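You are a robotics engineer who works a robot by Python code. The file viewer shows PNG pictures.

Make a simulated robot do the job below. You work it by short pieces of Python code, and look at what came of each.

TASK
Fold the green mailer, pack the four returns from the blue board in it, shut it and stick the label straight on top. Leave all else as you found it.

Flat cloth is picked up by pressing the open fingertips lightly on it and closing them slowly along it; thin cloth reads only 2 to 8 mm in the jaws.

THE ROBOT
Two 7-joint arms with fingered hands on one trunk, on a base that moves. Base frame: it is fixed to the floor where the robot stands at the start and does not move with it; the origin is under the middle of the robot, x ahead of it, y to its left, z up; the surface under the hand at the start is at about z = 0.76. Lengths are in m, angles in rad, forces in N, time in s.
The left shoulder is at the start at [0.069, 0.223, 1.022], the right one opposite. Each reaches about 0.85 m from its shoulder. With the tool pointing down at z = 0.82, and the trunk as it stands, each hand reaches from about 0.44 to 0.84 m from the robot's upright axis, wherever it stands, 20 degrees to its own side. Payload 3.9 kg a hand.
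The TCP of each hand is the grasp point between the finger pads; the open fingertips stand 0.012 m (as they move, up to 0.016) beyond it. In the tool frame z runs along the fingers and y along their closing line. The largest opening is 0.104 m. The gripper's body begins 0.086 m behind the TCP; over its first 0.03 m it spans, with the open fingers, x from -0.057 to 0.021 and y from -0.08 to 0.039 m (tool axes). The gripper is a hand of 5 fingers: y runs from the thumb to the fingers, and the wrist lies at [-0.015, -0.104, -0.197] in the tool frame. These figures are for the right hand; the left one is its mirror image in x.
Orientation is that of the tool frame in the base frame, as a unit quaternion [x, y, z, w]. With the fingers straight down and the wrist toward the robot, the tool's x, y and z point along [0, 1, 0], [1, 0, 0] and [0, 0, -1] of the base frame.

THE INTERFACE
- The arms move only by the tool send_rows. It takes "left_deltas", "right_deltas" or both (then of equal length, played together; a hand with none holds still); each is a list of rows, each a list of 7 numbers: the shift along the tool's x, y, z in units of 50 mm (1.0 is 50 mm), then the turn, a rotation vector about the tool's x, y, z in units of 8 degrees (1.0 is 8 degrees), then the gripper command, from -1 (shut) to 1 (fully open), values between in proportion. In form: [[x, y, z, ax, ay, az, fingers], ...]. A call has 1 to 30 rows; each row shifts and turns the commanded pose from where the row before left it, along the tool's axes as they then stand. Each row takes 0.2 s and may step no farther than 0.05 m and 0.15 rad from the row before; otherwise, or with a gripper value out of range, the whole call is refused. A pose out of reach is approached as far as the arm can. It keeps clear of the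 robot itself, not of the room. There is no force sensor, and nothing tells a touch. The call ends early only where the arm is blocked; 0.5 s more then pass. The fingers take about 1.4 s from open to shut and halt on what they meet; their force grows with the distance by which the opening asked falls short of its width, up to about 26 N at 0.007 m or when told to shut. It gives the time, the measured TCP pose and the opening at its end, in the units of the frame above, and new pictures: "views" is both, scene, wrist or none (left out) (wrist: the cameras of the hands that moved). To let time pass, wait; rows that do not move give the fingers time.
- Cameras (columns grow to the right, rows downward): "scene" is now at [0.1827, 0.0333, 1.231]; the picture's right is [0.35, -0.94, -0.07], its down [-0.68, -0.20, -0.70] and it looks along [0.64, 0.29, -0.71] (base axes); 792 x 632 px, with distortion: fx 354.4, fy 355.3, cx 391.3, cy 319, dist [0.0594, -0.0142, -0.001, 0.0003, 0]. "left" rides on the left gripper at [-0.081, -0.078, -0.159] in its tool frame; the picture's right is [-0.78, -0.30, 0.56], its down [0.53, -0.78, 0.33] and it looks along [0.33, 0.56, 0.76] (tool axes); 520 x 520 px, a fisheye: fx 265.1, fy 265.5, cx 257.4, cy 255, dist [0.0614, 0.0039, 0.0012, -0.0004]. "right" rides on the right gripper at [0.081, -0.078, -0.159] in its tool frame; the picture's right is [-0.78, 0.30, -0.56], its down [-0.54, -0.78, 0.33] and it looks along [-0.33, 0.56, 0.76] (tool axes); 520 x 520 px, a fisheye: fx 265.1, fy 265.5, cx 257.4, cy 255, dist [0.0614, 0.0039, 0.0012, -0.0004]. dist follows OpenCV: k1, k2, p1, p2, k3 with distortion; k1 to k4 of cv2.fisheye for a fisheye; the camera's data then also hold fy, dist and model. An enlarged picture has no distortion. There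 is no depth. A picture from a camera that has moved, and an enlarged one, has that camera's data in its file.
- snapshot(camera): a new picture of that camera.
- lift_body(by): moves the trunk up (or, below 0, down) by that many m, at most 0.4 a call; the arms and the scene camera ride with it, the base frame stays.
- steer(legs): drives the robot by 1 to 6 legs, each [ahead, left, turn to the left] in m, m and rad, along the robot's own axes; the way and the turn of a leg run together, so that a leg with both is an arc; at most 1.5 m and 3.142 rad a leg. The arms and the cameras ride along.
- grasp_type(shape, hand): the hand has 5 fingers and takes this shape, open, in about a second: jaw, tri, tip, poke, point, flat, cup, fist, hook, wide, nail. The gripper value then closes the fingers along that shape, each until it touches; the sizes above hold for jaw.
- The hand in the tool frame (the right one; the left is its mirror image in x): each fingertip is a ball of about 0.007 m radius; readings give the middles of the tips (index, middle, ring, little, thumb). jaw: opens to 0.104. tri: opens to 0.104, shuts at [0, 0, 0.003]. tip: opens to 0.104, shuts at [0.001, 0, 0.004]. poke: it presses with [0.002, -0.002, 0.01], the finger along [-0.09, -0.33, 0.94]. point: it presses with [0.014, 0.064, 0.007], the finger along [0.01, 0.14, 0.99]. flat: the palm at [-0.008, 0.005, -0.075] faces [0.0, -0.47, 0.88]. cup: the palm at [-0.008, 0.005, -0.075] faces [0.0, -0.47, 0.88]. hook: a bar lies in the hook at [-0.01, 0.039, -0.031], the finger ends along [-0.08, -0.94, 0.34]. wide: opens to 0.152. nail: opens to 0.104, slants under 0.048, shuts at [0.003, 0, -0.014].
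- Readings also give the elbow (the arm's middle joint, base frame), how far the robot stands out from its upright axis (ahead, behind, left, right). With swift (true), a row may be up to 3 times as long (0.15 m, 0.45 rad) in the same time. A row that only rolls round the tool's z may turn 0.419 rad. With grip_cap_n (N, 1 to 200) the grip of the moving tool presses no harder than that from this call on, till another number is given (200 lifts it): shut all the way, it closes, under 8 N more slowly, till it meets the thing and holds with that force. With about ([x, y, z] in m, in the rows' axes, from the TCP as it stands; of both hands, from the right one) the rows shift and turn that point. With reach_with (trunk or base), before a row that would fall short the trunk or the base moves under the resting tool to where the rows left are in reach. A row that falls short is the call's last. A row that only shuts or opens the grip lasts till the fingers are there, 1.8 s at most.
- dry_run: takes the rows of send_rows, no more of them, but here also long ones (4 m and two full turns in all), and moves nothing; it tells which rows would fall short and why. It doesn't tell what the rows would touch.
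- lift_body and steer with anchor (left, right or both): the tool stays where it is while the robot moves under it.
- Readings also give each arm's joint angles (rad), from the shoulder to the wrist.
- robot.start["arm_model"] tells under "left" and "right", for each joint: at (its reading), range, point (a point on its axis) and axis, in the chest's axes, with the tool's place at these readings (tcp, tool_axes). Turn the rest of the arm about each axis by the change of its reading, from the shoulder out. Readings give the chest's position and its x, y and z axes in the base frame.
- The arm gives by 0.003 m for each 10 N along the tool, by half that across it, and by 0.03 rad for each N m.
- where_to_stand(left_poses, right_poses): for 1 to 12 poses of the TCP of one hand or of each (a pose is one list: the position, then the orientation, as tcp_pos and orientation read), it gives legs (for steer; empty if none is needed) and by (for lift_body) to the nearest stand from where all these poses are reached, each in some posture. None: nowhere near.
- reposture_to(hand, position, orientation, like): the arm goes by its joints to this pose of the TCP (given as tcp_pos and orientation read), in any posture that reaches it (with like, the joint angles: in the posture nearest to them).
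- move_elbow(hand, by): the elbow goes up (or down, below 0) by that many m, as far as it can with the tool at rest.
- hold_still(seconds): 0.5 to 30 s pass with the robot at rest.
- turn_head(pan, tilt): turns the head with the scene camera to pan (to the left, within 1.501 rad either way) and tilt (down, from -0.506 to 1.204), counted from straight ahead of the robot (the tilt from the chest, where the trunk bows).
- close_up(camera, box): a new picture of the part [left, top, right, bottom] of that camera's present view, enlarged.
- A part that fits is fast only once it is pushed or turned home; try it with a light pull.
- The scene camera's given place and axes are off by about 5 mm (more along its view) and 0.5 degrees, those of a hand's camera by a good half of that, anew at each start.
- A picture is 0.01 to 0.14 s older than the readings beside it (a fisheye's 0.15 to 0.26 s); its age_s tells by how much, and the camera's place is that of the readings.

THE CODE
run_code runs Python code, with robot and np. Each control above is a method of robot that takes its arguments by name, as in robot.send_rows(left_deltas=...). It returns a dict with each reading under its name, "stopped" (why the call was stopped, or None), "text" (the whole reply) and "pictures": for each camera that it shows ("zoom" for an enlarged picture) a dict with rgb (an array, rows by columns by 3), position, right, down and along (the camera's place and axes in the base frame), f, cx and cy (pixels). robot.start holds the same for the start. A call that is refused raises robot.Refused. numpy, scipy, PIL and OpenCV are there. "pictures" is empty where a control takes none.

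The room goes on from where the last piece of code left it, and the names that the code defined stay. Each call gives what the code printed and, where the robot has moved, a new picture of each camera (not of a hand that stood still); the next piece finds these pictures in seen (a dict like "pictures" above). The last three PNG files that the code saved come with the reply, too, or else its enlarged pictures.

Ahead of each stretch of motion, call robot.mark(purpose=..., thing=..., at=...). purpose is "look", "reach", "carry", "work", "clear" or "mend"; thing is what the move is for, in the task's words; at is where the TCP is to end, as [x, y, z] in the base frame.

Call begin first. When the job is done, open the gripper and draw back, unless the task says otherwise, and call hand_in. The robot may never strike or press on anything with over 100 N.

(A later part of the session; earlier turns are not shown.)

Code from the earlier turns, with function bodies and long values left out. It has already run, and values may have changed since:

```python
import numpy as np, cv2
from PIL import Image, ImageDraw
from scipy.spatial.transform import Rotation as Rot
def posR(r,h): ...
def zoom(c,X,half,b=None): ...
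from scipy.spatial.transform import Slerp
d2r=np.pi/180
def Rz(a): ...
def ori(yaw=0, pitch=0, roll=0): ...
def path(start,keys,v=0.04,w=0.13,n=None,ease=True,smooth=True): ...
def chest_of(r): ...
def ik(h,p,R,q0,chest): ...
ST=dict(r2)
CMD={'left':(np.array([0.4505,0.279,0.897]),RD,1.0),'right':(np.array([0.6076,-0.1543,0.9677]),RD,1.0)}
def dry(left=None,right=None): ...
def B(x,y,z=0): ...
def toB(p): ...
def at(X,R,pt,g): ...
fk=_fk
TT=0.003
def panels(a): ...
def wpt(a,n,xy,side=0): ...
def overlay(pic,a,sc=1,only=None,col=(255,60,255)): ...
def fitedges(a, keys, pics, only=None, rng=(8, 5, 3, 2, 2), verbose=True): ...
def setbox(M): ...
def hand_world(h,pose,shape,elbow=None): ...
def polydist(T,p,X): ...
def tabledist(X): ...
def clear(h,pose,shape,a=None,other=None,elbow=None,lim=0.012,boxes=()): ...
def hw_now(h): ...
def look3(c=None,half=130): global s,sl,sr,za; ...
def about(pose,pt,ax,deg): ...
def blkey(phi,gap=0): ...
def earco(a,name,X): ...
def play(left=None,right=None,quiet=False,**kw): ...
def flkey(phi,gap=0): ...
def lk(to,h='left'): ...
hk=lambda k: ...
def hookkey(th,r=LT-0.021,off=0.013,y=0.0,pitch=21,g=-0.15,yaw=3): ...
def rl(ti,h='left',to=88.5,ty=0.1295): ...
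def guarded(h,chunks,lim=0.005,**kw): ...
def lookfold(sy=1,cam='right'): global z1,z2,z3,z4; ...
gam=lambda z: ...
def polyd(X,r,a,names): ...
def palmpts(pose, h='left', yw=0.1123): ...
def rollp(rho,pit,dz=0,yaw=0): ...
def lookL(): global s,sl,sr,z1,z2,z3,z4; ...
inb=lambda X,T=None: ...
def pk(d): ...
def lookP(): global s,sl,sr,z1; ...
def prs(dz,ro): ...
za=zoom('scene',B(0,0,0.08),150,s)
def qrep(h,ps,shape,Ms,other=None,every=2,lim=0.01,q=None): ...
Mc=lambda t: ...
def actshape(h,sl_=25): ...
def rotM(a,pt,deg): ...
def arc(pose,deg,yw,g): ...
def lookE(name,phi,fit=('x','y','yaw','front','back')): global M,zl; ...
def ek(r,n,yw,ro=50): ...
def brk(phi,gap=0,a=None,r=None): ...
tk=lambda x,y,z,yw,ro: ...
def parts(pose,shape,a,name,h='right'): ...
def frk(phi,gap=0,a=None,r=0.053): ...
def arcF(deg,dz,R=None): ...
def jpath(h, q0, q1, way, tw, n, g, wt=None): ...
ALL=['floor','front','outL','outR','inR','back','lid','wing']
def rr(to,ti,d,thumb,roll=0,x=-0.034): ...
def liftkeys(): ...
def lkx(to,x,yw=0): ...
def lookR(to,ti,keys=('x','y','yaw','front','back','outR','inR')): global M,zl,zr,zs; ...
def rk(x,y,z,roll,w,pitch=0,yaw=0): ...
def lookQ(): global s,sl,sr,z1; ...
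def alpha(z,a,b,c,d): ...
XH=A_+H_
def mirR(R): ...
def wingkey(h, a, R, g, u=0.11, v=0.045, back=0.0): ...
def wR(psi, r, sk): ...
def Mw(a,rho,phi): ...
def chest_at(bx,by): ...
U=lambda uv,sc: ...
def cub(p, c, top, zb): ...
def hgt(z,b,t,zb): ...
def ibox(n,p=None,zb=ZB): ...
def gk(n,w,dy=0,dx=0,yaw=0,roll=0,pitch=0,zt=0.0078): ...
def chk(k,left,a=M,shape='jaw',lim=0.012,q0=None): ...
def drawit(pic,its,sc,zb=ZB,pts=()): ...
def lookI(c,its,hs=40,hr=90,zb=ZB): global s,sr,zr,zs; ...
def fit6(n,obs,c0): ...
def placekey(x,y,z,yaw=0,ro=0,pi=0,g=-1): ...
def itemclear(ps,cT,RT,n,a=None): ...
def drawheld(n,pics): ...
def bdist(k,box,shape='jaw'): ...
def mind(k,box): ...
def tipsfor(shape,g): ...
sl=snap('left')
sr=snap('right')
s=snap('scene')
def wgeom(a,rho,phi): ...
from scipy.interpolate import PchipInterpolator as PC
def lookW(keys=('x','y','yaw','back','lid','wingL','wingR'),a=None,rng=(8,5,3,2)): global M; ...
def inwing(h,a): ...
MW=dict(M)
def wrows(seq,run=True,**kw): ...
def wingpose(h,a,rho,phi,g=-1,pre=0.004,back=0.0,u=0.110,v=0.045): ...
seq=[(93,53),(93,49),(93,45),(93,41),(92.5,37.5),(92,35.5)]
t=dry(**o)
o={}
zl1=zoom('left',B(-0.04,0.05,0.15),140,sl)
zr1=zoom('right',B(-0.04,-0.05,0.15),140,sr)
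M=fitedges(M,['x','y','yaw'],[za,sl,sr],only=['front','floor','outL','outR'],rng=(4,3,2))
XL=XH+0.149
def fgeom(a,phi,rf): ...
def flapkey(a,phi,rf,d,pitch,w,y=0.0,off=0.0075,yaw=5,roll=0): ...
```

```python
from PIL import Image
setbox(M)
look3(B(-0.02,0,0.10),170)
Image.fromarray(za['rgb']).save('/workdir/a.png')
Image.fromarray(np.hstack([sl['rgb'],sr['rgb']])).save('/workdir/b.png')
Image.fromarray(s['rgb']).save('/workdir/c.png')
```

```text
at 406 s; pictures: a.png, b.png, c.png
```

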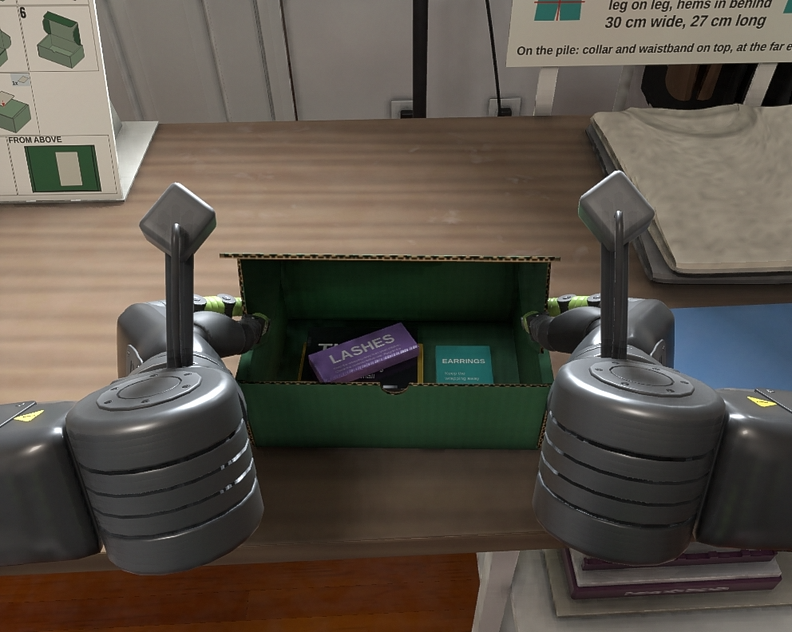

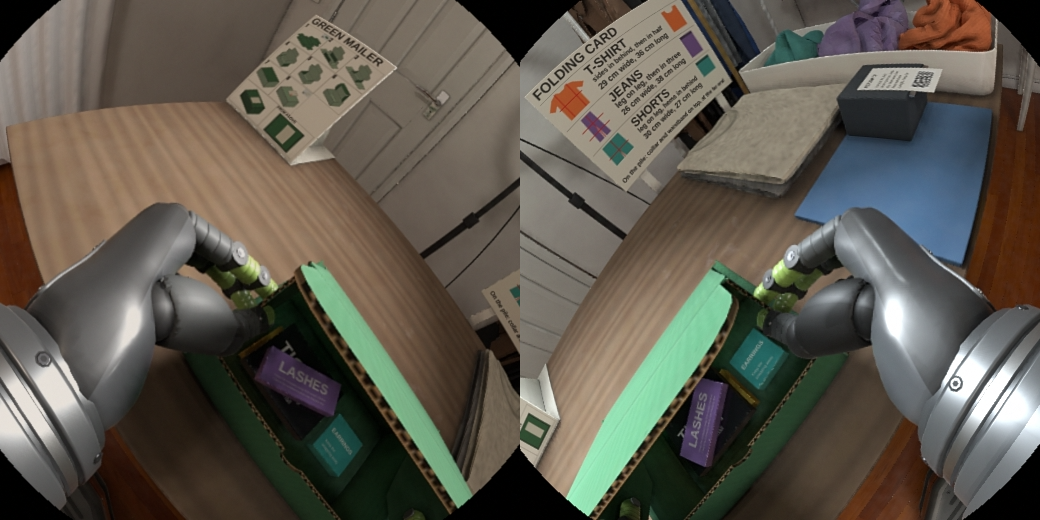

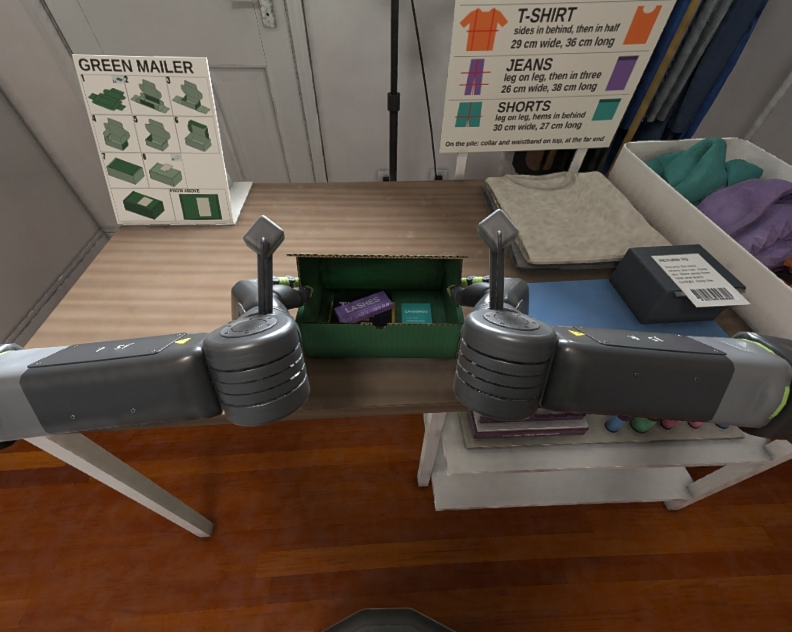

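```python
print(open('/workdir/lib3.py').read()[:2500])
print(XH,XL,TT)
r=robot.close_up(camera='scene',box=[70,50,250,230]);Image.fromarray(r['pictures']['zoom']['rgb']).save('/workdir/a.png')
r=robot.close_up(camera='scene',box=[105,105,237,225]);Image.fromarray(r['pictures']['zoom']['rgb']).save('/workdir/b.png')
print({k:v for k,v in ST.items() if k not in('pictures','text')})
```

```text
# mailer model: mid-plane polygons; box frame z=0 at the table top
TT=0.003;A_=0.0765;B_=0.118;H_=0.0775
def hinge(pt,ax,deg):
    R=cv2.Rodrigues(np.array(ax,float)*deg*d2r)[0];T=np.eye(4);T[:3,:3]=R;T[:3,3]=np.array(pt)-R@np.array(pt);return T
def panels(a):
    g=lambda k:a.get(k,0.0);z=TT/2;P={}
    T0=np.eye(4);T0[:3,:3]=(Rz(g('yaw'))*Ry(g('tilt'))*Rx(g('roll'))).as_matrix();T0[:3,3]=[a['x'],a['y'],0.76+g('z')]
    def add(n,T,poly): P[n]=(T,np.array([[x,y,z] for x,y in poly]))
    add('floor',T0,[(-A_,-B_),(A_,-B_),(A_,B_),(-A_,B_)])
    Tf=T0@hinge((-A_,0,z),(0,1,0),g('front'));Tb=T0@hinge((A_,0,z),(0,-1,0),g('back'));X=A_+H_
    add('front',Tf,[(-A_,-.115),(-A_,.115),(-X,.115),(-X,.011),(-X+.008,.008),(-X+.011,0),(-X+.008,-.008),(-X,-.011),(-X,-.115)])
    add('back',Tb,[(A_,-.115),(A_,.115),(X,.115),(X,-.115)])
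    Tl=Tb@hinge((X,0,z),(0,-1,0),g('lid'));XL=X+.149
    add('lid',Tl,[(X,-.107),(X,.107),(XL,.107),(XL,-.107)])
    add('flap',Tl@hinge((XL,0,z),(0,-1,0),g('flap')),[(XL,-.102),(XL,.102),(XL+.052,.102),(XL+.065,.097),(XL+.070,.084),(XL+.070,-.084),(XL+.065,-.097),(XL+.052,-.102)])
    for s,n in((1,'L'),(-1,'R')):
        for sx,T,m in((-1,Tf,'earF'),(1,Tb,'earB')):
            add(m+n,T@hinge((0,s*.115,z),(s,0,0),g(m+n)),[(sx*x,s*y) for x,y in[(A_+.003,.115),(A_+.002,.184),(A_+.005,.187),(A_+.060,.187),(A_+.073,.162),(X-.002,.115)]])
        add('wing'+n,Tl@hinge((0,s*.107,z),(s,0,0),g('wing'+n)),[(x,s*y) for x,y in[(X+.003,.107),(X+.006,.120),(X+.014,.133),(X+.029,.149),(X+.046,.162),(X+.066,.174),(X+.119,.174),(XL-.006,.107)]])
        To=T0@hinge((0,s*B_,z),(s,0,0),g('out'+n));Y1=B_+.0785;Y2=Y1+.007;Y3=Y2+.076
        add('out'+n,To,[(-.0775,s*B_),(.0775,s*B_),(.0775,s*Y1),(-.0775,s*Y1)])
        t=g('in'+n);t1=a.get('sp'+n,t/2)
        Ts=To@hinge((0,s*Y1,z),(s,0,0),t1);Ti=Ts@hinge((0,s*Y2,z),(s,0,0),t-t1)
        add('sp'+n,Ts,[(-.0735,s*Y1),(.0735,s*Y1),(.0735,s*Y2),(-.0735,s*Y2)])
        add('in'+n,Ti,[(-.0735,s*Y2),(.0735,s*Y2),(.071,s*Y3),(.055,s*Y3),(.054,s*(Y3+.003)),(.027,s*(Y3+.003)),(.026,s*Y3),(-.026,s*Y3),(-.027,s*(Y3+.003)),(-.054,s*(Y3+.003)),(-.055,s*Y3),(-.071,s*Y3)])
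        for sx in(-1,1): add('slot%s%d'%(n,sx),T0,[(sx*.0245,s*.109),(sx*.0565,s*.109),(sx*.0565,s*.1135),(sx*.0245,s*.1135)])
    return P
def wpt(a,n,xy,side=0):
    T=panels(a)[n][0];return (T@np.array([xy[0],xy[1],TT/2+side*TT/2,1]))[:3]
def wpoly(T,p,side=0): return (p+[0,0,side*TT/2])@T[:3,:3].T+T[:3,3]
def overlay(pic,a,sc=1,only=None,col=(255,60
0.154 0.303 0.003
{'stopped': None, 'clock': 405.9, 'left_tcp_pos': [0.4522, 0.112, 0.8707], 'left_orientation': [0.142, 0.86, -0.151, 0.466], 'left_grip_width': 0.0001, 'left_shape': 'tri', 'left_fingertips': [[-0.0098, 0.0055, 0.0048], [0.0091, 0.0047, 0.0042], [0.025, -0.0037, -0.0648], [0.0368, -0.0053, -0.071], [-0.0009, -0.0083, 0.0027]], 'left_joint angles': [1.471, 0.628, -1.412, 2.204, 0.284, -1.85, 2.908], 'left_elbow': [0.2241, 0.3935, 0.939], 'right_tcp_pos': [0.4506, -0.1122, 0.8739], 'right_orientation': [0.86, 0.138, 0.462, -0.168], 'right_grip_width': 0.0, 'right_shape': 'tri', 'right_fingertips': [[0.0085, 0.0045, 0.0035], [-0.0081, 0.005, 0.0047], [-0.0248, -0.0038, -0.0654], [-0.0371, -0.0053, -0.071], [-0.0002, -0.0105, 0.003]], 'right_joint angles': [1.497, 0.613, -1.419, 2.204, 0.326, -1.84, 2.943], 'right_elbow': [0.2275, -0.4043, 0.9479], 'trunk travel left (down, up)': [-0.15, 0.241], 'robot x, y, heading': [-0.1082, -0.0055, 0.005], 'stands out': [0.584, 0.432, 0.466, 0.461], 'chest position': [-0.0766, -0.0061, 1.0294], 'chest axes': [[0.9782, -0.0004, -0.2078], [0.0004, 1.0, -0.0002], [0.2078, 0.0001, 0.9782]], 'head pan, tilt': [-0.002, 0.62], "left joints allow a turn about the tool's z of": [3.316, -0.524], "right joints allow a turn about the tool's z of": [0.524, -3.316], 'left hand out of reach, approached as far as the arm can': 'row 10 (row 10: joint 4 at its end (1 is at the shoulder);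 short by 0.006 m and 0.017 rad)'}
at 406 s; pictures: a.png, b.png
```

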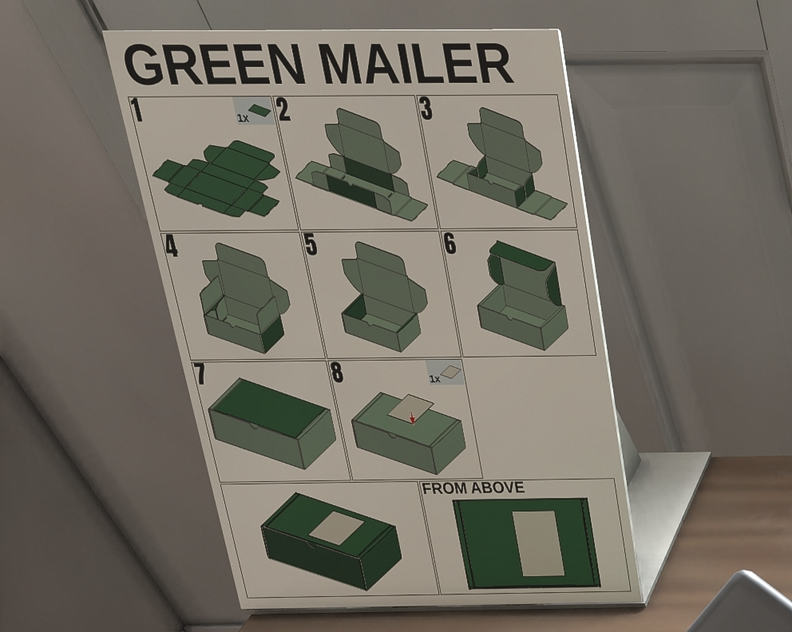

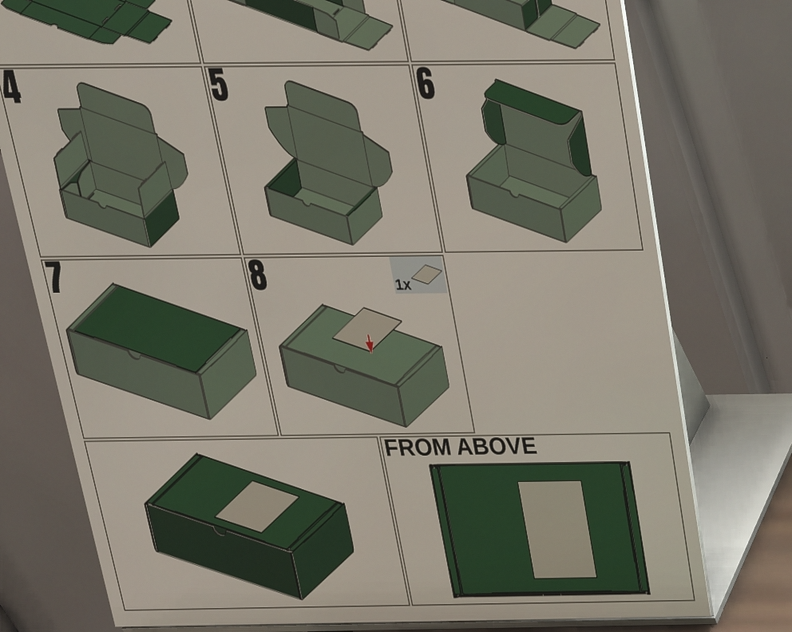

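```python
def oriL(yaw,pitch,roll): return mirR(ori(yaw,pitch,roll))
def mind(h,pose,shape,a,skip=()):
    X,r,n=hand_world(h,pose,shape);best=(9,None,None)
    for name,(T,p) in panels(a).items():
        if name.startswith(('slot','ear','floor','in')): continue
        d=polydist(T,p,X)-r
        if name=='back':
            d=np.where(np.isin(n,skip),9,d)
        k=d.argmin()
        if d[k]<best[0]: best=(d[k],name,str(n[k]))
    t=(tabledist(X)-r);k=t.argmin()
    if t[k]<best[0]: best=(t[k],'table',str(n[k]))
    return best
qL=np.array(ST['left_joint angles']);ch=chest_of(ST)
res=[]
a39=fgeom(M,39,20)
for yaw in(10,25,40,55):
  for pitch in(-30,-15,0,15):
    for roll in(20,35,50,65):
      for w in(0.07,0.104):
        for yc in(0.05,0.075):
            g=w/0.052-1;R=Rz(M['yaw'])*oriL(yaw,pitch,roll);T=tipsfor('tri',g)[0]*[-1,1,1]
            Tw=R.apply(T[:2]);dx=Rz(-M['yaw']).apply(Tw)[:,0];i=dx.argmin()
            k=at(B(0.0785+0.007,yc,0.062),R,T[i],g)
            d=mind('left',k,'tri',a39,skip=('i3','m3'))
            if d[0]>0.004:
                q,e,er=ik('left',k[0],k[1],np.array([1.0,0.5,-1.0,1.6,0,-0.8,2.0]),ch)
                res.append((yaw,pitch,roll,w,yc,round(d[0]*1000),d[1],d[2],i,round(abs(dx[0]-dx[1])*1000,1),q.round(2),round(e*1000),Rz(-M['yaw']).apply(R.apply([0,1,0])).round(2)))
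for r_ in res: print(*r_)
```

```text
32]
25 -30 50 0.104 0.05 5 outL r2 0 4.2 [ 1.68  0.13 -1.09  0.13  1.93 -1.6  -0.33] 9 [ 0.62 -0.71 -0.32]
25 -30 50 0.104 0.075 9 back i2 0 4.2 [ 1.68  0.16 -0.97  0.13  1.81 -1.63 -0.36] 9 [ 0.62 -0.71 -0.32]
25 -30 65 0.07 0.075 13 lid i3 0 2.5 [ 1.62  0.2  -1.33  0.13  2.4  -1.55 -0.36] 15 [ 0.59 -0.78 -0.21]
25 -30 65 0.104 0.05 6 outL r2 0 2.5 [ 1.61  0.18 -1.13  0.13  2.21 -1.59 -0.34] 13 [ 0.59 -0.78 -0.21]
25 -30 65 0.104 0.075 10 back i2 0 2.5 [ 1.62  0.22 -1.28  0.13  2.34 -1.6  -0.36] 14 [ 0.59 -0.78 -0.21]
25 -15 50 0.104 0.075 4 back i2 0 4.3 [ 1.45  0.21 -0.34  0.49  1.33 -1.65 -0.2 ] 0 [ 0.79 -0.59 -0.17]
25 -15 65 0.104 0.075 5 back i2 0 2.7 [ 1.55  0.22 -0.98  0.13  2.16 -1.6  -0.37] 2 [ 0.78 -0.62 -0.11]
40 -30 20 0.07 0.075 13 lid i3 0 10.0 [ 1.8  -0.01 -1.16  0.13  1.52 -1.57 -0.54] 7 [ 0.55 -0.69 -0.47]
40 -30 20 0.104 0.05 7 back i2 0 10.0 [ 1.8  -0.03 -1.    0.13  1.37 -1.62 -0.51] 6 [ 0.55 -0.69 -0.47]
40 -30 20 0.104 0.075 7 back i2 0 10.0 [ 1.81  0.01 -1.1   0.13  1.46 -1.63 -0.54] 6 [ 0.55 -0.69 -0.47]
40 -30 35 0.07 0.075 13 lid i3 0 8.6 [ 1.76  0.07 -1.17  0.13  1.72 -1.57 -0.54] 13 [ 0.48 -0.78 -0.41]
40 -30 35 0.104 0.05 9 back i2 0 8.6 [ 1.76  0.04 -0.96  0.13  1.52 -1.61 -0.52] 12 [ 0.48 -0.78 -0.41]
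40 -30 35 0.104 0.075 9 back i2 0 8.6 [ 1.77  0.08 -1.08  0.13  1.64 -1.62 -0.55] 12 [ 0.48 -0.78 -0.41]
40 -30 50 0.07 0.075 13 lid i3 0 6.6 [ 1.7   0.13 -1.04  0.13  1.8  -1.57 -0.52] 19 [ 0.42 -0.85 -0.32]
40 -30 50 0.104 0.05 12 back i2 0 6.6 [ 1.71  0.11 -1.07  0.13  1.84 -1.59 -0.51] 18 [ 0.42 -0.85 -0.32]
40 -30 50 0.104 0.075 12 back i2 0 6.6 [ 1.73  0.15 -1.29  0.13  2.05 -1.6  -0.54] 18 [ 0.42 -0.85 -0.32]
40 -30 65 0.07 0.075 13 lid i3 0 4.1 [ 1.65  0.19 -1.38  0.13  2.36 -1.55 -0.48] 25 [ 0.37 -0.9  -0.21]
40 -30 65 0.104 0.05 13 lid i3 0 4.1 [ 1.66  0.17 -1.41  0.13  2.39 -1.57 -0.47] 24 [ 0.37 -0.9  -0.21]
40 -30 65 0.104 0.075 13 lid i3 0 4.1 [ 1.66  0.21 -1.37  0.13  2.34 -1.59 -0.49] 24 [ 0.37 -0.9  -0.21]
40 -15 20 0.07 0.075 11 lid i3 0 10.2 [ 1.58  0.11 -0.51  0.5   1.03 -1.64 -0.43] 0 [ 0.68 -0.69 -0.24]
40 -15 35 0.07 0.075 13 lid i3 0 8.7 [ 1.71  0.1  -0.91  0.13  1.62 -1.56 -0.57] 4 [ 0.64 -0.73 -0.21]
40 -15 35 0.104 0.05 5 back i2 0 8.7 [ 1.71  0.08 -0.87  0.13  1.58 -1.59 -0.55] 2 [ 0.64 -0.73 -0.21]
40 -15 35 0.104 0.075 5 back i2 0 8.7 [ 1.71  0.12 -0.94  0.14  1.65 -1.61 -0.57] 2 [ 0.64 -0.73 -0.21]
40 -15 50 0.07 0.075 13 lid i3 0 6.7 [ 1.66  0.16 -1.11  0.13  2.01 -1.54 -0.53] 10 [ 0.61 -0.77 -0.17]
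40 -15 50 0.104 0.05 8 back i2 0 6.7 [ 1.66  0.14 -1.09  0.13  2.   -1.58 -0.51] 8 [ 0.61 -0.77 -0.17]
40 -15 50 0.104 0.075 8 back i2 0 6.7 [ 1.66  0.18 -1.08  0.13  1.98 -1.6  -0.54] 8 [ 0.61 -0.77 -0.17]
40 -15 65 0.07 0.075 13 lid i3 0 4.2 [ 1.61  0.21 -1.47  0.13  2.57 -1.53 -0.48] 15 [ 0.59 -0.8  -0.11]
40 -15 65 0.104 0.05 8 outL r2 0 4.2 [ 1.6   0.19 -1.29  0.12  2.4  -1.57 -0.46] 13 [ 0.59 -0.8  -0.11]
40 -15 65 0.104 0.075 9 back i2 0 4.2 [ 1.6   0.23 -1.29  0.13  2.39 -1.59 -0.48] 13 [ 0.59 -0.8  -0.11]
40 0 20 0.07 0.075 8 outL t3 0 10.3 [ 1.36  0.35 -0.64  1.01  1.29 -1.41 -0.23] 0 [ 0.77 -0.64 -0.  ]
40 0 35 0.07 0.075 8 outL t3 0 8.9 [ 1.4   0.27 -0.52  0.72  1.4  -1.49 -0.33] 0 [ 0.77 -0.64  0.  ]
40 0 50 0.07 0.075 7 outL t3 0 6.8 [ 1.56  0.15 -0.31  0.17  1.37 -1.57 -0.54] 0 [ 0.77 -0.64 -0.  ]
40 0 65 0.07 0.075 5 outL t3 0 4.3 [ 1.53  0.2  -0.77  0.13  2.   -1.54 -0.47] 5 [ 0.77 -0.64  0.  ]
40 0 65 0.104 0.075 5 back i2 0 4.3 [ 1.53  0.23 -1.    0.13  2.23 -1.58 -0.49] 3 [ 0.77 -0.64  0.  ]
55 -30 20 0.07 0.05 8 wingL t3 0 12.9 [ 1.81 -0.06 -1.12  0.13  1.45 -1.55 -0.74] 12 [ 0.36 -0.81 -0.47]
55 -30 20 0.07 0.075 12 back i2 0 12.9 [ 1.81 -0.03 -1.14  0.13  1.46 -1.57 -0.78] 12 [ 0.36 -0.81 -0.47]
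55 -30 20 0.104 0.05 7 back i2 0 12.9 [ 1.83 -0.04 -1.25  0.13  1.58 -1.58 -0.76] 11 [ 0.36 -0.81 -0.47]
55 -30 20 0.104 0.075 7 back i2 0 12.9 [ 1.82 -0.01 -1.14  0.13  1.46 -1.61 -0.8 ] 11 [ 0.36 -0.81 -0.47]
55 -30 35 0.07 0.05 6 spL t3 0 11.1 [ 1.79  0.   -1.32  0.13  1.82 -1.54 -0.74] 20 [ 0.26 -0.87 -0.41]
55 -30 35 0.07 0.075 13 lid i3 0 11.1 [ 1.79  0.04 -1.34  0.13  1.82 -1.56 -0.77] 20 [ 0.26 -0.87 -0.41]
55 -30 35 0.104 0.05 11 lid i3 0 11.1 [ 1.78  0.02 -1.01  0.13  1.51 -1.59 -0.75] 19 [ 0.26 -0.87 -0.41]
55 -30 35 0.104 0.075 11 lid i3 0 11.1 [ 1.79  0.05 -1.16  0.13  1.64 -1.6  -0.78] 19 [ 0.26 -0.87 -0.41]
55 -30 50 0.07 0.05 5 outL t3 0 8.5 [ 1.75  0.06 -1.4   0.12  2.07 -1.53 -0.7 ] 27 [ 0.18 -0.93 -0.32]
55 -30 50 0.07 0.075 13 lid i3 0 8.5 [ 1.75  0.09 -1.29  0.13  1.94 -1.56 -0.73] 27 [ 0.18 -0.93 -0.32]
55 -30 50 0.104 0.05 13 lid i3 0 8.5 [ 1.75  0.08 -1.25  0.13  1.91 -1.57 -0.71] 27 [ 0.18 -0.93 -0.32]
55 -30 50 0.104 0.075 13 lid i3 0 8.5 [ 1.76  0.11 -1.28  0.13  1.93 -1.59 -0.74] 27 [ 0.18 -0.93 -0.32]
55 -30 65 0.07 0.05 7 outL t3 0 5.3 [ 1.69  0.12 -1.32  0.13  2.18 -1.54 -0.61] 34 [ 0.13 -0.97 -0.21]
55 -30 65 0.07 0.075 13 lid i3 0 5.3 [ 1.72  0.15 -1.68  0.13  2.52 -1.54 -0.66] 34 [ 0.13 -0.97 -0.21]
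55 -30 65 0.104 0.05 13 lid i3 0 5.3 [ 1.72  0.14 -1.63  0.13  2.49 -1.55 -0.64] 34 [ 0.13 -0.97 -0.21]
55 -30 65 0.104 0.075 13 lid i3 0 5.3 [ 1.72  0.17 -1.63  0.13  2.46 -1.57 -0.67] 34 [ 0.13 -0.97 -0.21]
55 -15 20 0.07 0.075 11 back i2 0 13.0 [ 1.77  0.04 -1.05  0.13  1.56 -1.55 -0.82] 4 [ 0.48 -0.84 -0.24]
55 -15 20 0.104 0.05 4 back i2 0 13.0 [ 1.77  0.02 -1.03  0.14  1.54 -1.57 -0.79] 3 [ 0.48 -0.84 -0.24]
55 -15 20 0.104 0.075 4 back i2 0 13.0 [ 1.77  0.06 -1.05  0.13  1.57 -1.59 -0.83] 3 [ 0.48 -0.84 -0.24]
55 -15 35 0.07 0.075 13 lid i3 0 11.2 [ 1.74  0.09 -1.15  0.13  1.81 -1.54 -0.77] 12 [ 0.43 -0.88 -0.21]
55 -15 35 0.104 0.05 8 back i2 0 11.2 [ 1.73  0.07 -1.02  0.13  1.69 -1.58 -0.75] 10 [ 0.43 -0.88 -0.21]
55 -15 35 0.104 0.075 8 back i2 0 11.2 [ 1.74  0.12 -1.17  0.13  1.84 -1.59 -0.78] 11 [ 0.43 -0.88 -0.21]
55 -15 50 0.07 0.075 13 lid i3 0 8.6 [ 1.7   0.14 -1.21  0.12  2.04 -1.55 -0.69] 19 [ 0.39 -0.9  -0.17]
55 -15 50 0.104 0.05 11 back i2 0 8.6 [ 1.69  0.13 -1.18  0.13  2.01 -1.57 -0.68] 17 [ 0.39 -0.9  -0.17]
55 -15 50 0.104 0.075 11 back i2 0 8.6 [ 1.69  0.16 -1.09  0.12  1.91 -1.59 -0.7 ] 18 [ 0.39 -0.9  -0.17]
55 -15 65 0.07 0.075 13 lid i3 0 5.4 [ 1.69  0.18 -2.09  0.13 -0.05  1.52  2.51] 25 [ 0.36 -0.93 -0.11]
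55 -15 65 0.104 0.05 13 back i2 0 5.4 [ 1.7   0.16 -2.38  0.13  0.24  1.54  2.5 ] 24 [ 0.36 -0.93 -0.11]
55 -15 65 0.104 0.075 13 back i2 0 5.4 [ 1.69  0.2  -2.14  0.13 -0.01  1.56  2.49] 24 [ 0.36 -0.93 -0.11]
55 0 20 0.07 0.075 9 back i2 0 13.1 [ 1.5   0.17 -0.43  0.57  1.16 -1.59 -0.69] 0 [ 0.57 -0.82  0.  ]
55 0 35 0.07 0.075 12 lid i3 0 11.3 [ 1.68  0.15 -1.09  0.14  1.94 -1.52 -0.8 ] 4 [ 0.57 -0.82  0.  ]
55 0 35 0.104 0.05 5 back i2 0 11.3 [ 1.66  0.11 -0.74  0.14  1.6  -1.57 -0.78] 2 [ 0.57 -0.82  0.  ]
55 0 35 0.104 0.075 5 back i2 0 11.3 [ 1.67  0.16 -1.08  0.13  1.94 -1.57 -0.82] 3 [ 0.57 -0.82  0.  ]
55 0 50 0.07 0.075 13 lid i3 0 8.7 [ 1.63  0.18 -1.07  0.13  2.07 -1.53 -0.7 ] 10 [ 0.57 -0.82  0.  ]
55 0 50 0.104 0.05 7 back i2 0 8.7 [ 1.64  0.17 -1.3   0.13  2.3  -1.54 -0.7 ] 8 [ 0.57 -0.82  0.  ]
55 0 50 0.104 0.075 7 back i2 0 8.7 [ 1.64  0.2  -1.27  0.13  2.27 -1.56 -0.72] 9 [ 0.57 -0.82  0.  ]
55 0 65 0.07 0.075 13 lid i3 0 5.5 [ 1.61  0.21 -1.66  0.13 -0.33  1.52  2.55] 15 [ 0.57 -0.82  0.  ]
55 0 65 0.104 0.05 9 back i2 0 5.5 [ 1.62  0.19 -2.02  0.13  0.03  1.54  2.53] 13 [ 0.57 -0.82  0.  ]
55 0 65 0.104 0.075 9 back i2 0 5.5 [ 1.61  0.23 -1.79  0.13 -0.2   1.56  2.53] 14 [ 0.57 -0.82  0.  ]
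55 15 20 0.07 0.075 6 back i2 0 13.2 [ 1.31  0.37 -0.6   0.92  1.54 -1.31 -0.6 ] 0 [ 0.63 -0.74  0.24]
55 15 35 0.07 0.075 10 back i2 0 11.4 [ 1.54  0.4  -1.23  0.59  2.27 -1.26 -0.71] 0 [ 0.68 -0.71  0.21]
55 15 50 0.07 0.075 9 outL t3 0 8.8 [ 1.64  0.2  -2.24  0.14  0.27  1.47  2.33] 2 [ 0.72 -0.68  0.17]
55 15 65 0.07 0.075 6 outL t3 0 5.6 [ 1.55  0.23 -1.7   0.13 -0.14  1.5   2.52] 6 [ 0.75 -0.66  0.11]
55 15 65 0.104 0.075 5 back i2 0 5.6 [ 1.54  0.25 -1.59  0.13 -0.24  1.55  2.51] 4 [ 0.75 -0.66  0.11]
at 406 s; pictures: none, as the robot has not moved
```

```python
rng=np.random.default_rng(0)
SH=fk('left',qL,ch)[2][1];print(SH)
Wt=np.array([0.015,-0.104,-0.197])
PN={k:v for k,v in panels(a39).items() if k in('back','lid','flap','outL','spL','wingL')}
def brace(x):
    yaw,pitch,roll,w,yc,zc=x;g=round(w/0.052-1,2);R=Rz(M['yaw'])*oriL(yaw,pitch,roll);T=tipsfor('tri',g)[0]*[-1,1,1]
    dx=Rz(-M['yaw']).apply(R.apply(T[:2]))[:,0];i=dx.argmin()
    return at(B(0.0785+0.007,yc,zc),R,T[i],g),abs(dx[0]-dx[1])
def score(x):
    k,dd=brace(x);W=k[0]+k[1].apply(Wt);D=np.linalg.norm(W-SH)
    if D>0.615: return None
    X,r,n=hand_world('left',k,'tri');dm=(tabledist(X)-r).min()
    for name,(T,p) in PN.items():
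        d=polydist(T,p,X)-r
        if name=='back': d=np.where(np.isin(n,('i3','m3')),d+0.005,d)
        dm=min(dm,d.min())
    if dm<0.0035: return None
    f=np.array([0.14,x[4],-0.03]);f/=np.linalg.norm(f);ft=k[1].inv().apply(Rz(M['yaw']).apply(f))
    return D,dm,dd,ft
res=[]
for _ in range(9000):
    x=[rng.uniform(10,75),rng.uniform(-30,45),rng.uniform(-10,75),rng.choice([0.05,0.06,0.07,0.08,0.09,0.104]),rng.uniform(0.055,0.095),rng.uniform(0.055,0.07)]
    o=score(x)
    if o: res.append((np.array(x),*o))
print(len(res))
res.sort(key=lambda r:-(r[4][1]-4*r[0][4]))
for r_ in res[:25]: print(r_[0].round(3),'D %.3f dm %.0f dd %.0f'%(r_[1],r_[2]*1000,r_[3]*1000),r_[4].round(2))
res.sort(key=lambda r:r[0][4])
print()
for r_ in res[:12]: print(r_[0].round(3),'D %.3f dm %.0f dd %.0f'%(r_[1],r_[2]*1000,r_[3]*1000),r_[4].round(2))
```

```text
[-0.0396  0.2162  1.0219]
657
[ 22.808 -19.88   19.799   0.09    0.068   0.063] D 0.592 dm 6 dd 6 [ 0.76  0.59 -0.29]
[ 21.722 -18.532  15.093   0.09    0.074   0.064] D 0.578 dm 7 dd 6 [ 0.77  0.6  -0.22]
[ 14.975 -22.608  19.668   0.08    0.08    0.061] D 0.591 dm 4 dd 4 [ 0.71  0.62 -0.32]
[ 29.024 -12.151  10.287   0.09    0.069   0.065] D 0.560 dm 4 dd 8 [ 0.83  0.55 -0.08]
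[ 12.537 -22.716  11.589   0.08    0.092   0.062] D 0.581 dm 7 dd 3 [ 0.73  0.64 -0.24]
[ 23.424 -23.425   0.578   0.09    0.083   0.068] D 0.583 dm 6 dd 7 [ 0.8   0.6  -0.07]
[ 16.274 -22.039  24.232   0.08    0.082   0.067] D 0.596 dm 7 dd 4 [ 0.73  0.58 -0.37]
[ 29.226 -20.957   3.511   0.08    0.074   0.06 ] D 0.587 dm 4 dd 8 [ 0.83  0.55 -0.06]
[ 20.235 -22.577  31.87    0.104   0.071   0.061] D 0.608 dm 4 dd 5 [ 0.71  0.53 -0.46]
[22.795 -2.441 41.766  0.09   0.082  0.068] D 0.557 dm 4 dd 5 [ 0.71  0.57 -0.41]
[ 24.241 -19.145   2.811   0.08    0.084   0.058] D 0.572 dm 5 dd 7 [ 0.81  0.58 -0.05]
[ 17.128 -19.598  14.311   0.09    0.089   0.063] D 0.573 dm 7 dd 5 [ 0.77  0.6  -0.23]
[ 21.092 -28.971  -3.294   0.07    0.093   0.065] D 0.608 dm 4 dd 6 [ 0.79  0.61 -0.08]
[ 23.447 -10.262  41.159   0.09    0.075   0.062] D 0.588 dm 6 dd 5 [ 0.7   0.53 -0.47]
[ 26.349 -10.932  36.33    0.09    0.071   0.062] D 0.592 dm 6 dd 6 [ 0.75  0.52 -0.42]
[ 31.198 -20.714  12.849   0.08    0.067   0.066] D 0.605 dm 7 dd 8 [ 0.84  0.5  -0.19]
[ 14.682 -28.901   9.299   0.104   0.093   0.068] D 0.599 dm 4 dd 4 [ 0.76  0.6  -0.27]
[28.013 -2.927 39.037  0.09   0.076  0.06 ] D 0.573 dm 7 dd 6 [ 0.75  0.52 -0.4 ]
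[ 21.962 -12.531  20.652   0.09    0.084   0.061] D 0.562 dm 7 dd 6 [ 0.8   0.55 -0.23]
[ 33.618 -23.728   3.822   0.07    0.071   0.068] D 0.608 dm 4 dd 9 [ 0.86  0.5  -0.08]
[29.64  -4.964 21.246  0.08   0.075  0.06 ] D 0.558 dm 4 dd 8 [ 0.84  0.51 -0.17]
[ 22.5   -17.469   7.619   0.08    0.088   0.065] D 0.569 dm 7 dd 6 [ 0.82  0.56 -0.1 ]
[ 17.507 -11.775  51.152   0.08    0.084   0.063] D 0.592 dm 4 dd 3 [ 0.6   0.54 -0.58]
[ 41.805 -18.078   9.483   0.09    0.056   0.068] D 0.604 dm 6 dd 11 [ 0.9   0.43 -0.09]
[21.175 -5.766 33.979  0.08   0.088  0.06 ] D 0.557 dm 6 dd 5 [ 0.75  0.56 -0.35]

[62.75   9.581  9.613  0.08   0.055  0.067] D 0.588 dm 4 dd 15 [0.99 0.09 0.05]
[ 54.758 -16.75    0.723   0.08    0.055   0.056] D 0.599 dm 6 dd 14 [0.96 0.28 0.11]
[ 41.805 -18.078   9.483   0.09    0.056   0.068] D 0.604 dm 6 dd 11 [ 0.9   0.43 -0.09]
[60.262  9.166 12.923  0.07   0.056  0.055] D 0.593 dm 4 dd 15 [ 0.99  0.14 -0.  ]
[67.047 10.707 13.834  0.09   0.056  0.065] D 0.611 dm 4 dd 15 [ 1.    0.03 -0.04]
[61.982 22.003 18.062  0.08   0.057  0.069] D 0.587 dm 4 dd 14 [ 0.99  0.14 -0.07]
[61.202 25.613 25.614  0.09   0.057  0.067] D 0.591 dm 4 dd 14 [ 0.96  0.21 -0.17]
[ 44.898 -17.156   3.51    0.08    0.057   0.069] D 0.595 dm 6 dd 12 [0.91 0.41 0.02]
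[51.586 -0.531 22.891  0.09   0.057  0.068] D 0.608 dm 6 dd 12 [ 0.94  0.27 -0.19]
[59.37   2.272 10.856  0.09   0.057  0.066] D 0.592 dm 4 dd 15 [0.99 0.14 0.01]
[46.921  3.885 32.805  0.09   0.058  0.068] D 0.603 dm 4 dd 10 [ 0.88  0.37 -0.31]
[ 47.27  -12.917  -1.406   0.08    0.058   0.057] D 0.571 dm 4 dd 13 [0.92 0.38 0.14]
at 406 s; pictures: none, as the robot has not moved
```

```python
G=lambda w:w/0.052-1
p0=CMD['right'];R0=p0[1];print(p0[0],posR(ST,'right')[0],R0.as_matrix().round(2))
Mh=fgeom(M,39,0.5)
k1=(p0[0],R0,G(0.028))
k2=(p0[0]-R0.apply([0,0,0.038])+[0,0.008,0],R0,G(0.03))
kf=flapkey(M,39,0,0.056,12,0.075,off=0.020)
sl_=Slerp([0,1],Rot.concatenate([R0,kf[1]]))
print('turn',(R0.inv()*kf[1]).magnitude()/d2r,toB(k2[0]),toB(kf[0]))
k3=(B(-0.085,-0.165,0.165),sl_(0.12),G(0.04))
k4=(B(-0.07,-0.150,0.255),sl_(0.45),G(0.06))
k5=(B(-0.035,-0.06,0.275),sl_(0.85),G(0.075))
pR=path(k1,[k2,k3,k4,k5,kf],v=[0.02,0.03,0.035,0.035,0.025])
print(len(pR))
qs=qrep('right',pR,'tri',Mh,other=hw_now('left'),every=1,lim=0.015)
```

```text
[ 0.4487 -0.1108  0.8726] [ 0.4506 -0.1122  0.8739] [[ 0.54  0.4   0.74]
 [ 0.09 -0.9   0.43]
 [ 0.84 -0.16 -0.52]]
turn 89.43876405722085 [-0.0714 -0.1212  0.1323] [-0.0269  0.0038  0.2381]
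17
0 [ 0.44  -0.112  0.877] [ 1.5   0.62 -1.41  2.24  0.34 -1.85  2.94] e0 wingR:t3 7
1 [ 0.424 -0.117  0.888] [ 1.52  0.64 -1.41  2.3   0.37 -1.9   2.96] e0 
2 [ 0.414 -0.133  0.902] [ 1.56  0.71 -1.38  2.36  0.43 -1.89  2.89] e0 
3 [ 0.407 -0.16   0.92 ] [ 1.6   0.84 -1.35  2.42  0.51 -1.81  2.76] e0 
4 [ 0.407 -0.162  0.94 ] [ 1.67  0.86 -1.31  2.41  0.61 -1.78  2.62] e0 
5 [ 0.41  -0.16   0.967] [ 1.75  0.86 -1.28  2.37  0.72 -1.75  2.46] e0 
6 [ 0.414 -0.155  0.992] [ 1.83  0.85 -1.25  2.31  0.81 -1.73  2.3 ] e0 
7 [ 0.419 -0.15   1.011] [ 1.89  0.83 -1.24  2.25  0.88 -1.7   2.14] e0 
8 [ 0.425 -0.143  1.019] [ 1.92  0.8  -1.24  2.19  0.92 -1.68  2.  ] e0 
9 [ 0.432 -0.129  1.025] [ 1.96  0.75 -1.26  2.13  0.95 -1.66  1.86] e0 
10 [ 0.441 -0.11   1.03 ] [ 1.99  0.68 -1.27  2.05  0.98 -1.64  1.74] e0 
11 [ 0.449 -0.088  1.033] [ 2.01  0.6  -1.3   1.96  1.   -1.63  1.62] e0 
12 [ 0.456 -0.067  1.035] [ 2.04  0.53 -1.32  1.88  1.02 -1.61  1.5 ] e0 
13 [ 0.461 -0.047  1.033] [ 2.05  0.46 -1.34  1.81  1.03 -1.6   1.41] e0 
14 [ 0.464 -0.027  1.023] [ 2.05  0.4  -1.36  1.76  1.03 -1.58  1.36] e0 
15 [ 0.467 -0.006  1.007] [ 2.04  0.34 -1.39  1.72  1.02 -1.56  1.31] e0 
16 [0.468 0.005 0.998] [ 2.04  0.31 -1.42  1.7   1.02 -1.55  1.29] e0 flap:t3 13
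at 406 s; pictures: none, as the robot has not moved
```

```python
robot.mark(purpose='clear',thing='right wing of the mailer lid',at=[float(v) for v in k2[0]])
play(right=[k1],grip_cap_n=200,quiet=True)
robot.mark(purpose='reach',thing='front flap of the mailer lid',at=[float(v) for v in kf[0]])
play(right=pR)
look3(B(-0.02,0,0.10),170)
Image.fromarray(gam(za)).save('/workdir/a.png')
Image.fromarray(np.hstack([np.array(overlay(dict(p_,rgb=gam(p_)),Mh,1.5,only=['lid','flap','front','wing'])) for p_ in(sl,sr)])).save('/workdir/b.png')
```

```text
right pos [0.4687 0.006  0.9987] err mm [1.1 1.  0.6] rot err deg [ 0.1  0.1 -0. ] w 0.0745 tri q [2.018, 0.307, -1.382, 1.703, 1.0, -1.576, 1.283] elbow [0.2692, -0.307, 1.0995]
clock 412.3
at 412 s; pictures: scene, right, a.png, b.png
```

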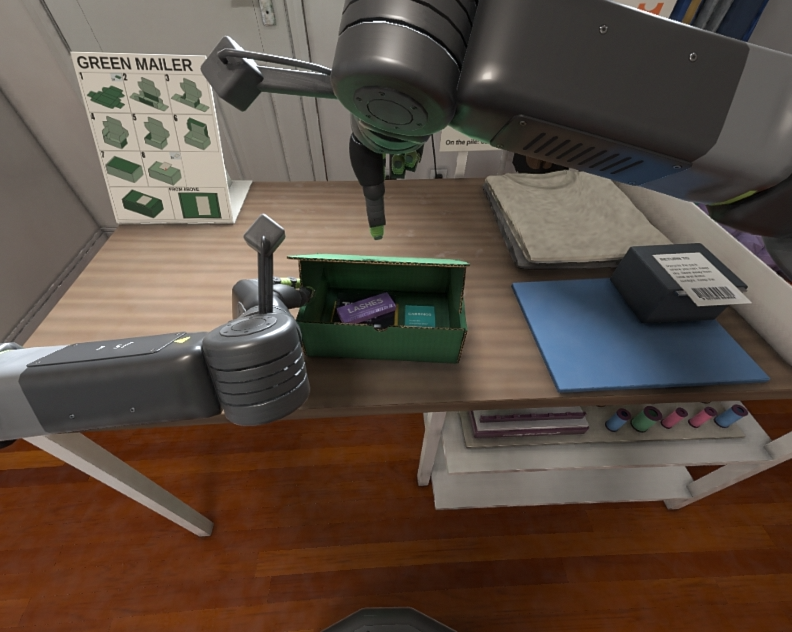

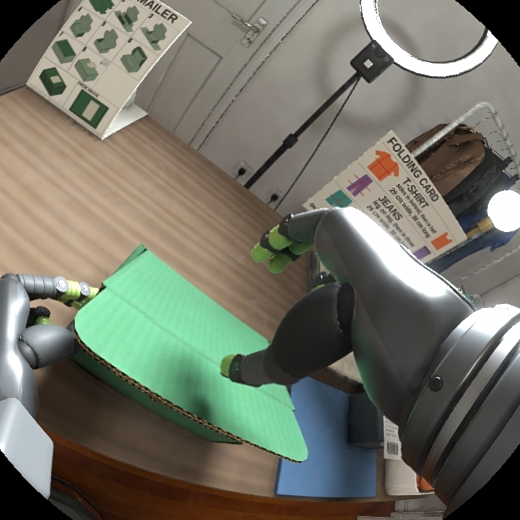

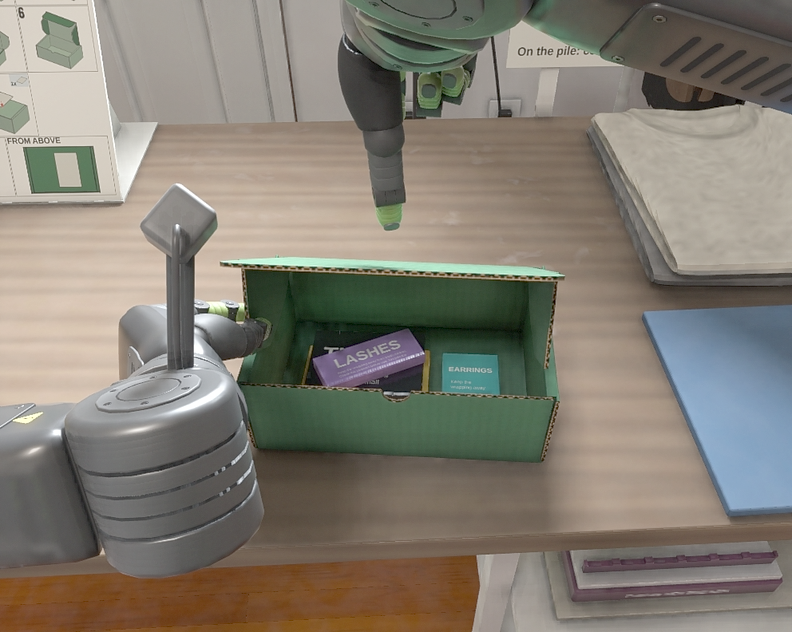

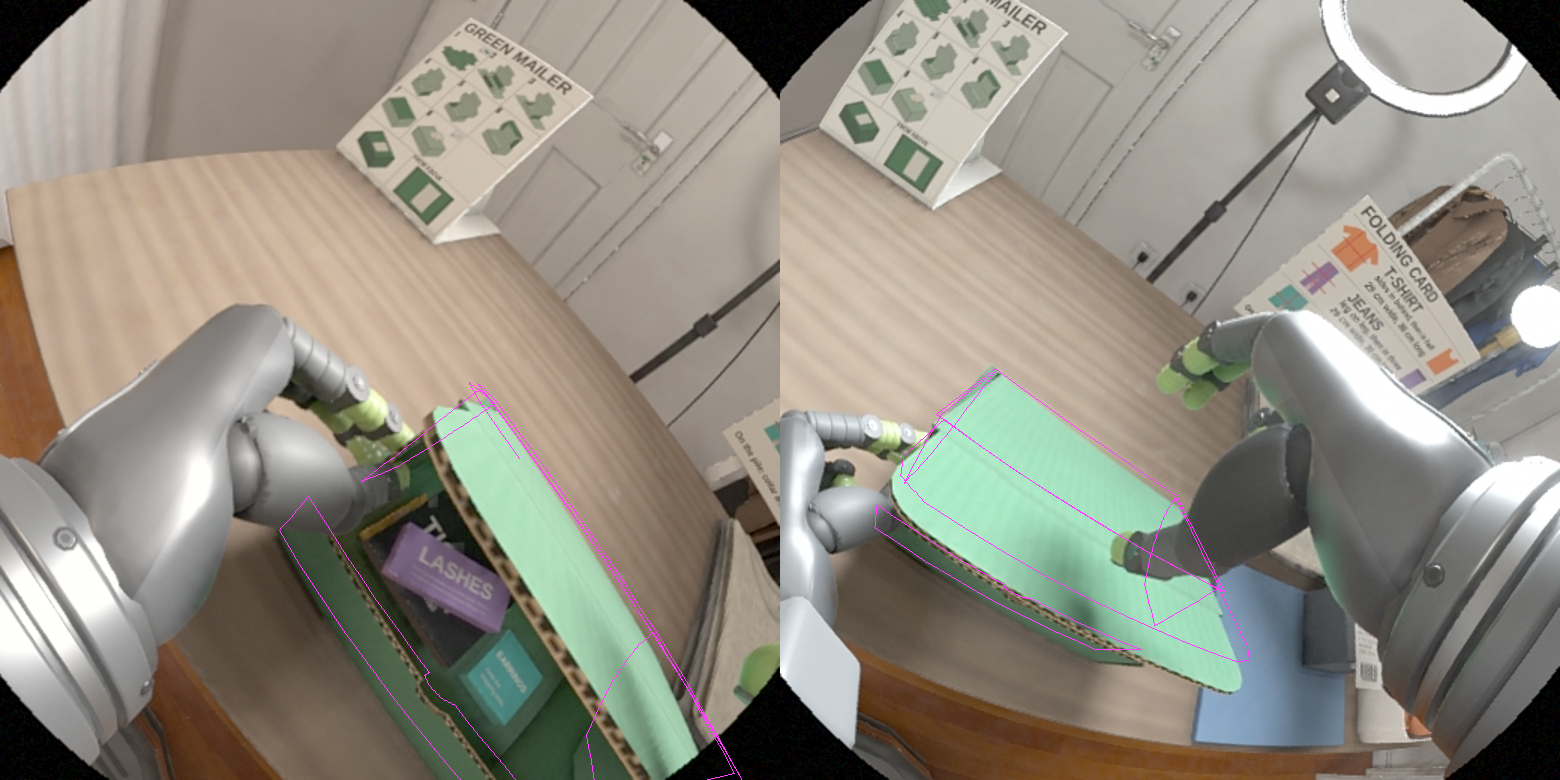

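```python
print(ALL)
a=dict(Mh,yaw=-3,x=M['x']-0.003,lid=Mh['lid']+2)
a=fitedges(a,['x','y','yaw','lid','flap'],[za,sr,sl],only=['lid','flap','front','out','back'],rng=(8,5,3,2,2))
print('phi',180-a['back']-a['lid'])
overlay(dict(za,rgb=gam(za)),a,1.5,only=['lid','flap','front','wing','sp']).save('/workdir/a.png')
Image.fromarray(np.hstack([np.array(overlay(dict(p_,rgb=gam(p_)),a,1.5,only=['lid','flap','front','wing'])) for p_ in(sl,sr)])).save('/workdir/b.png')
print(inwing('left',a))
```

```text
['floor', 'front', 'outL', 'outR', 'inR', 'back', 'lid', 'wing']
{'x': 0.4886, 'y': -0.0033, 'yaw': -3.8841, 'lid': 50.6146, 'flap': 6.454} n 791 med mm 0.89
phi 38.38542270887003
[[ 0.1066  0.043  -0.0055]
 [ 0.1062  0.0606 -0.0073]
 [ 0.1119  0.054   0.0051]]
at 412 s; pictures: a.png, b.png
```

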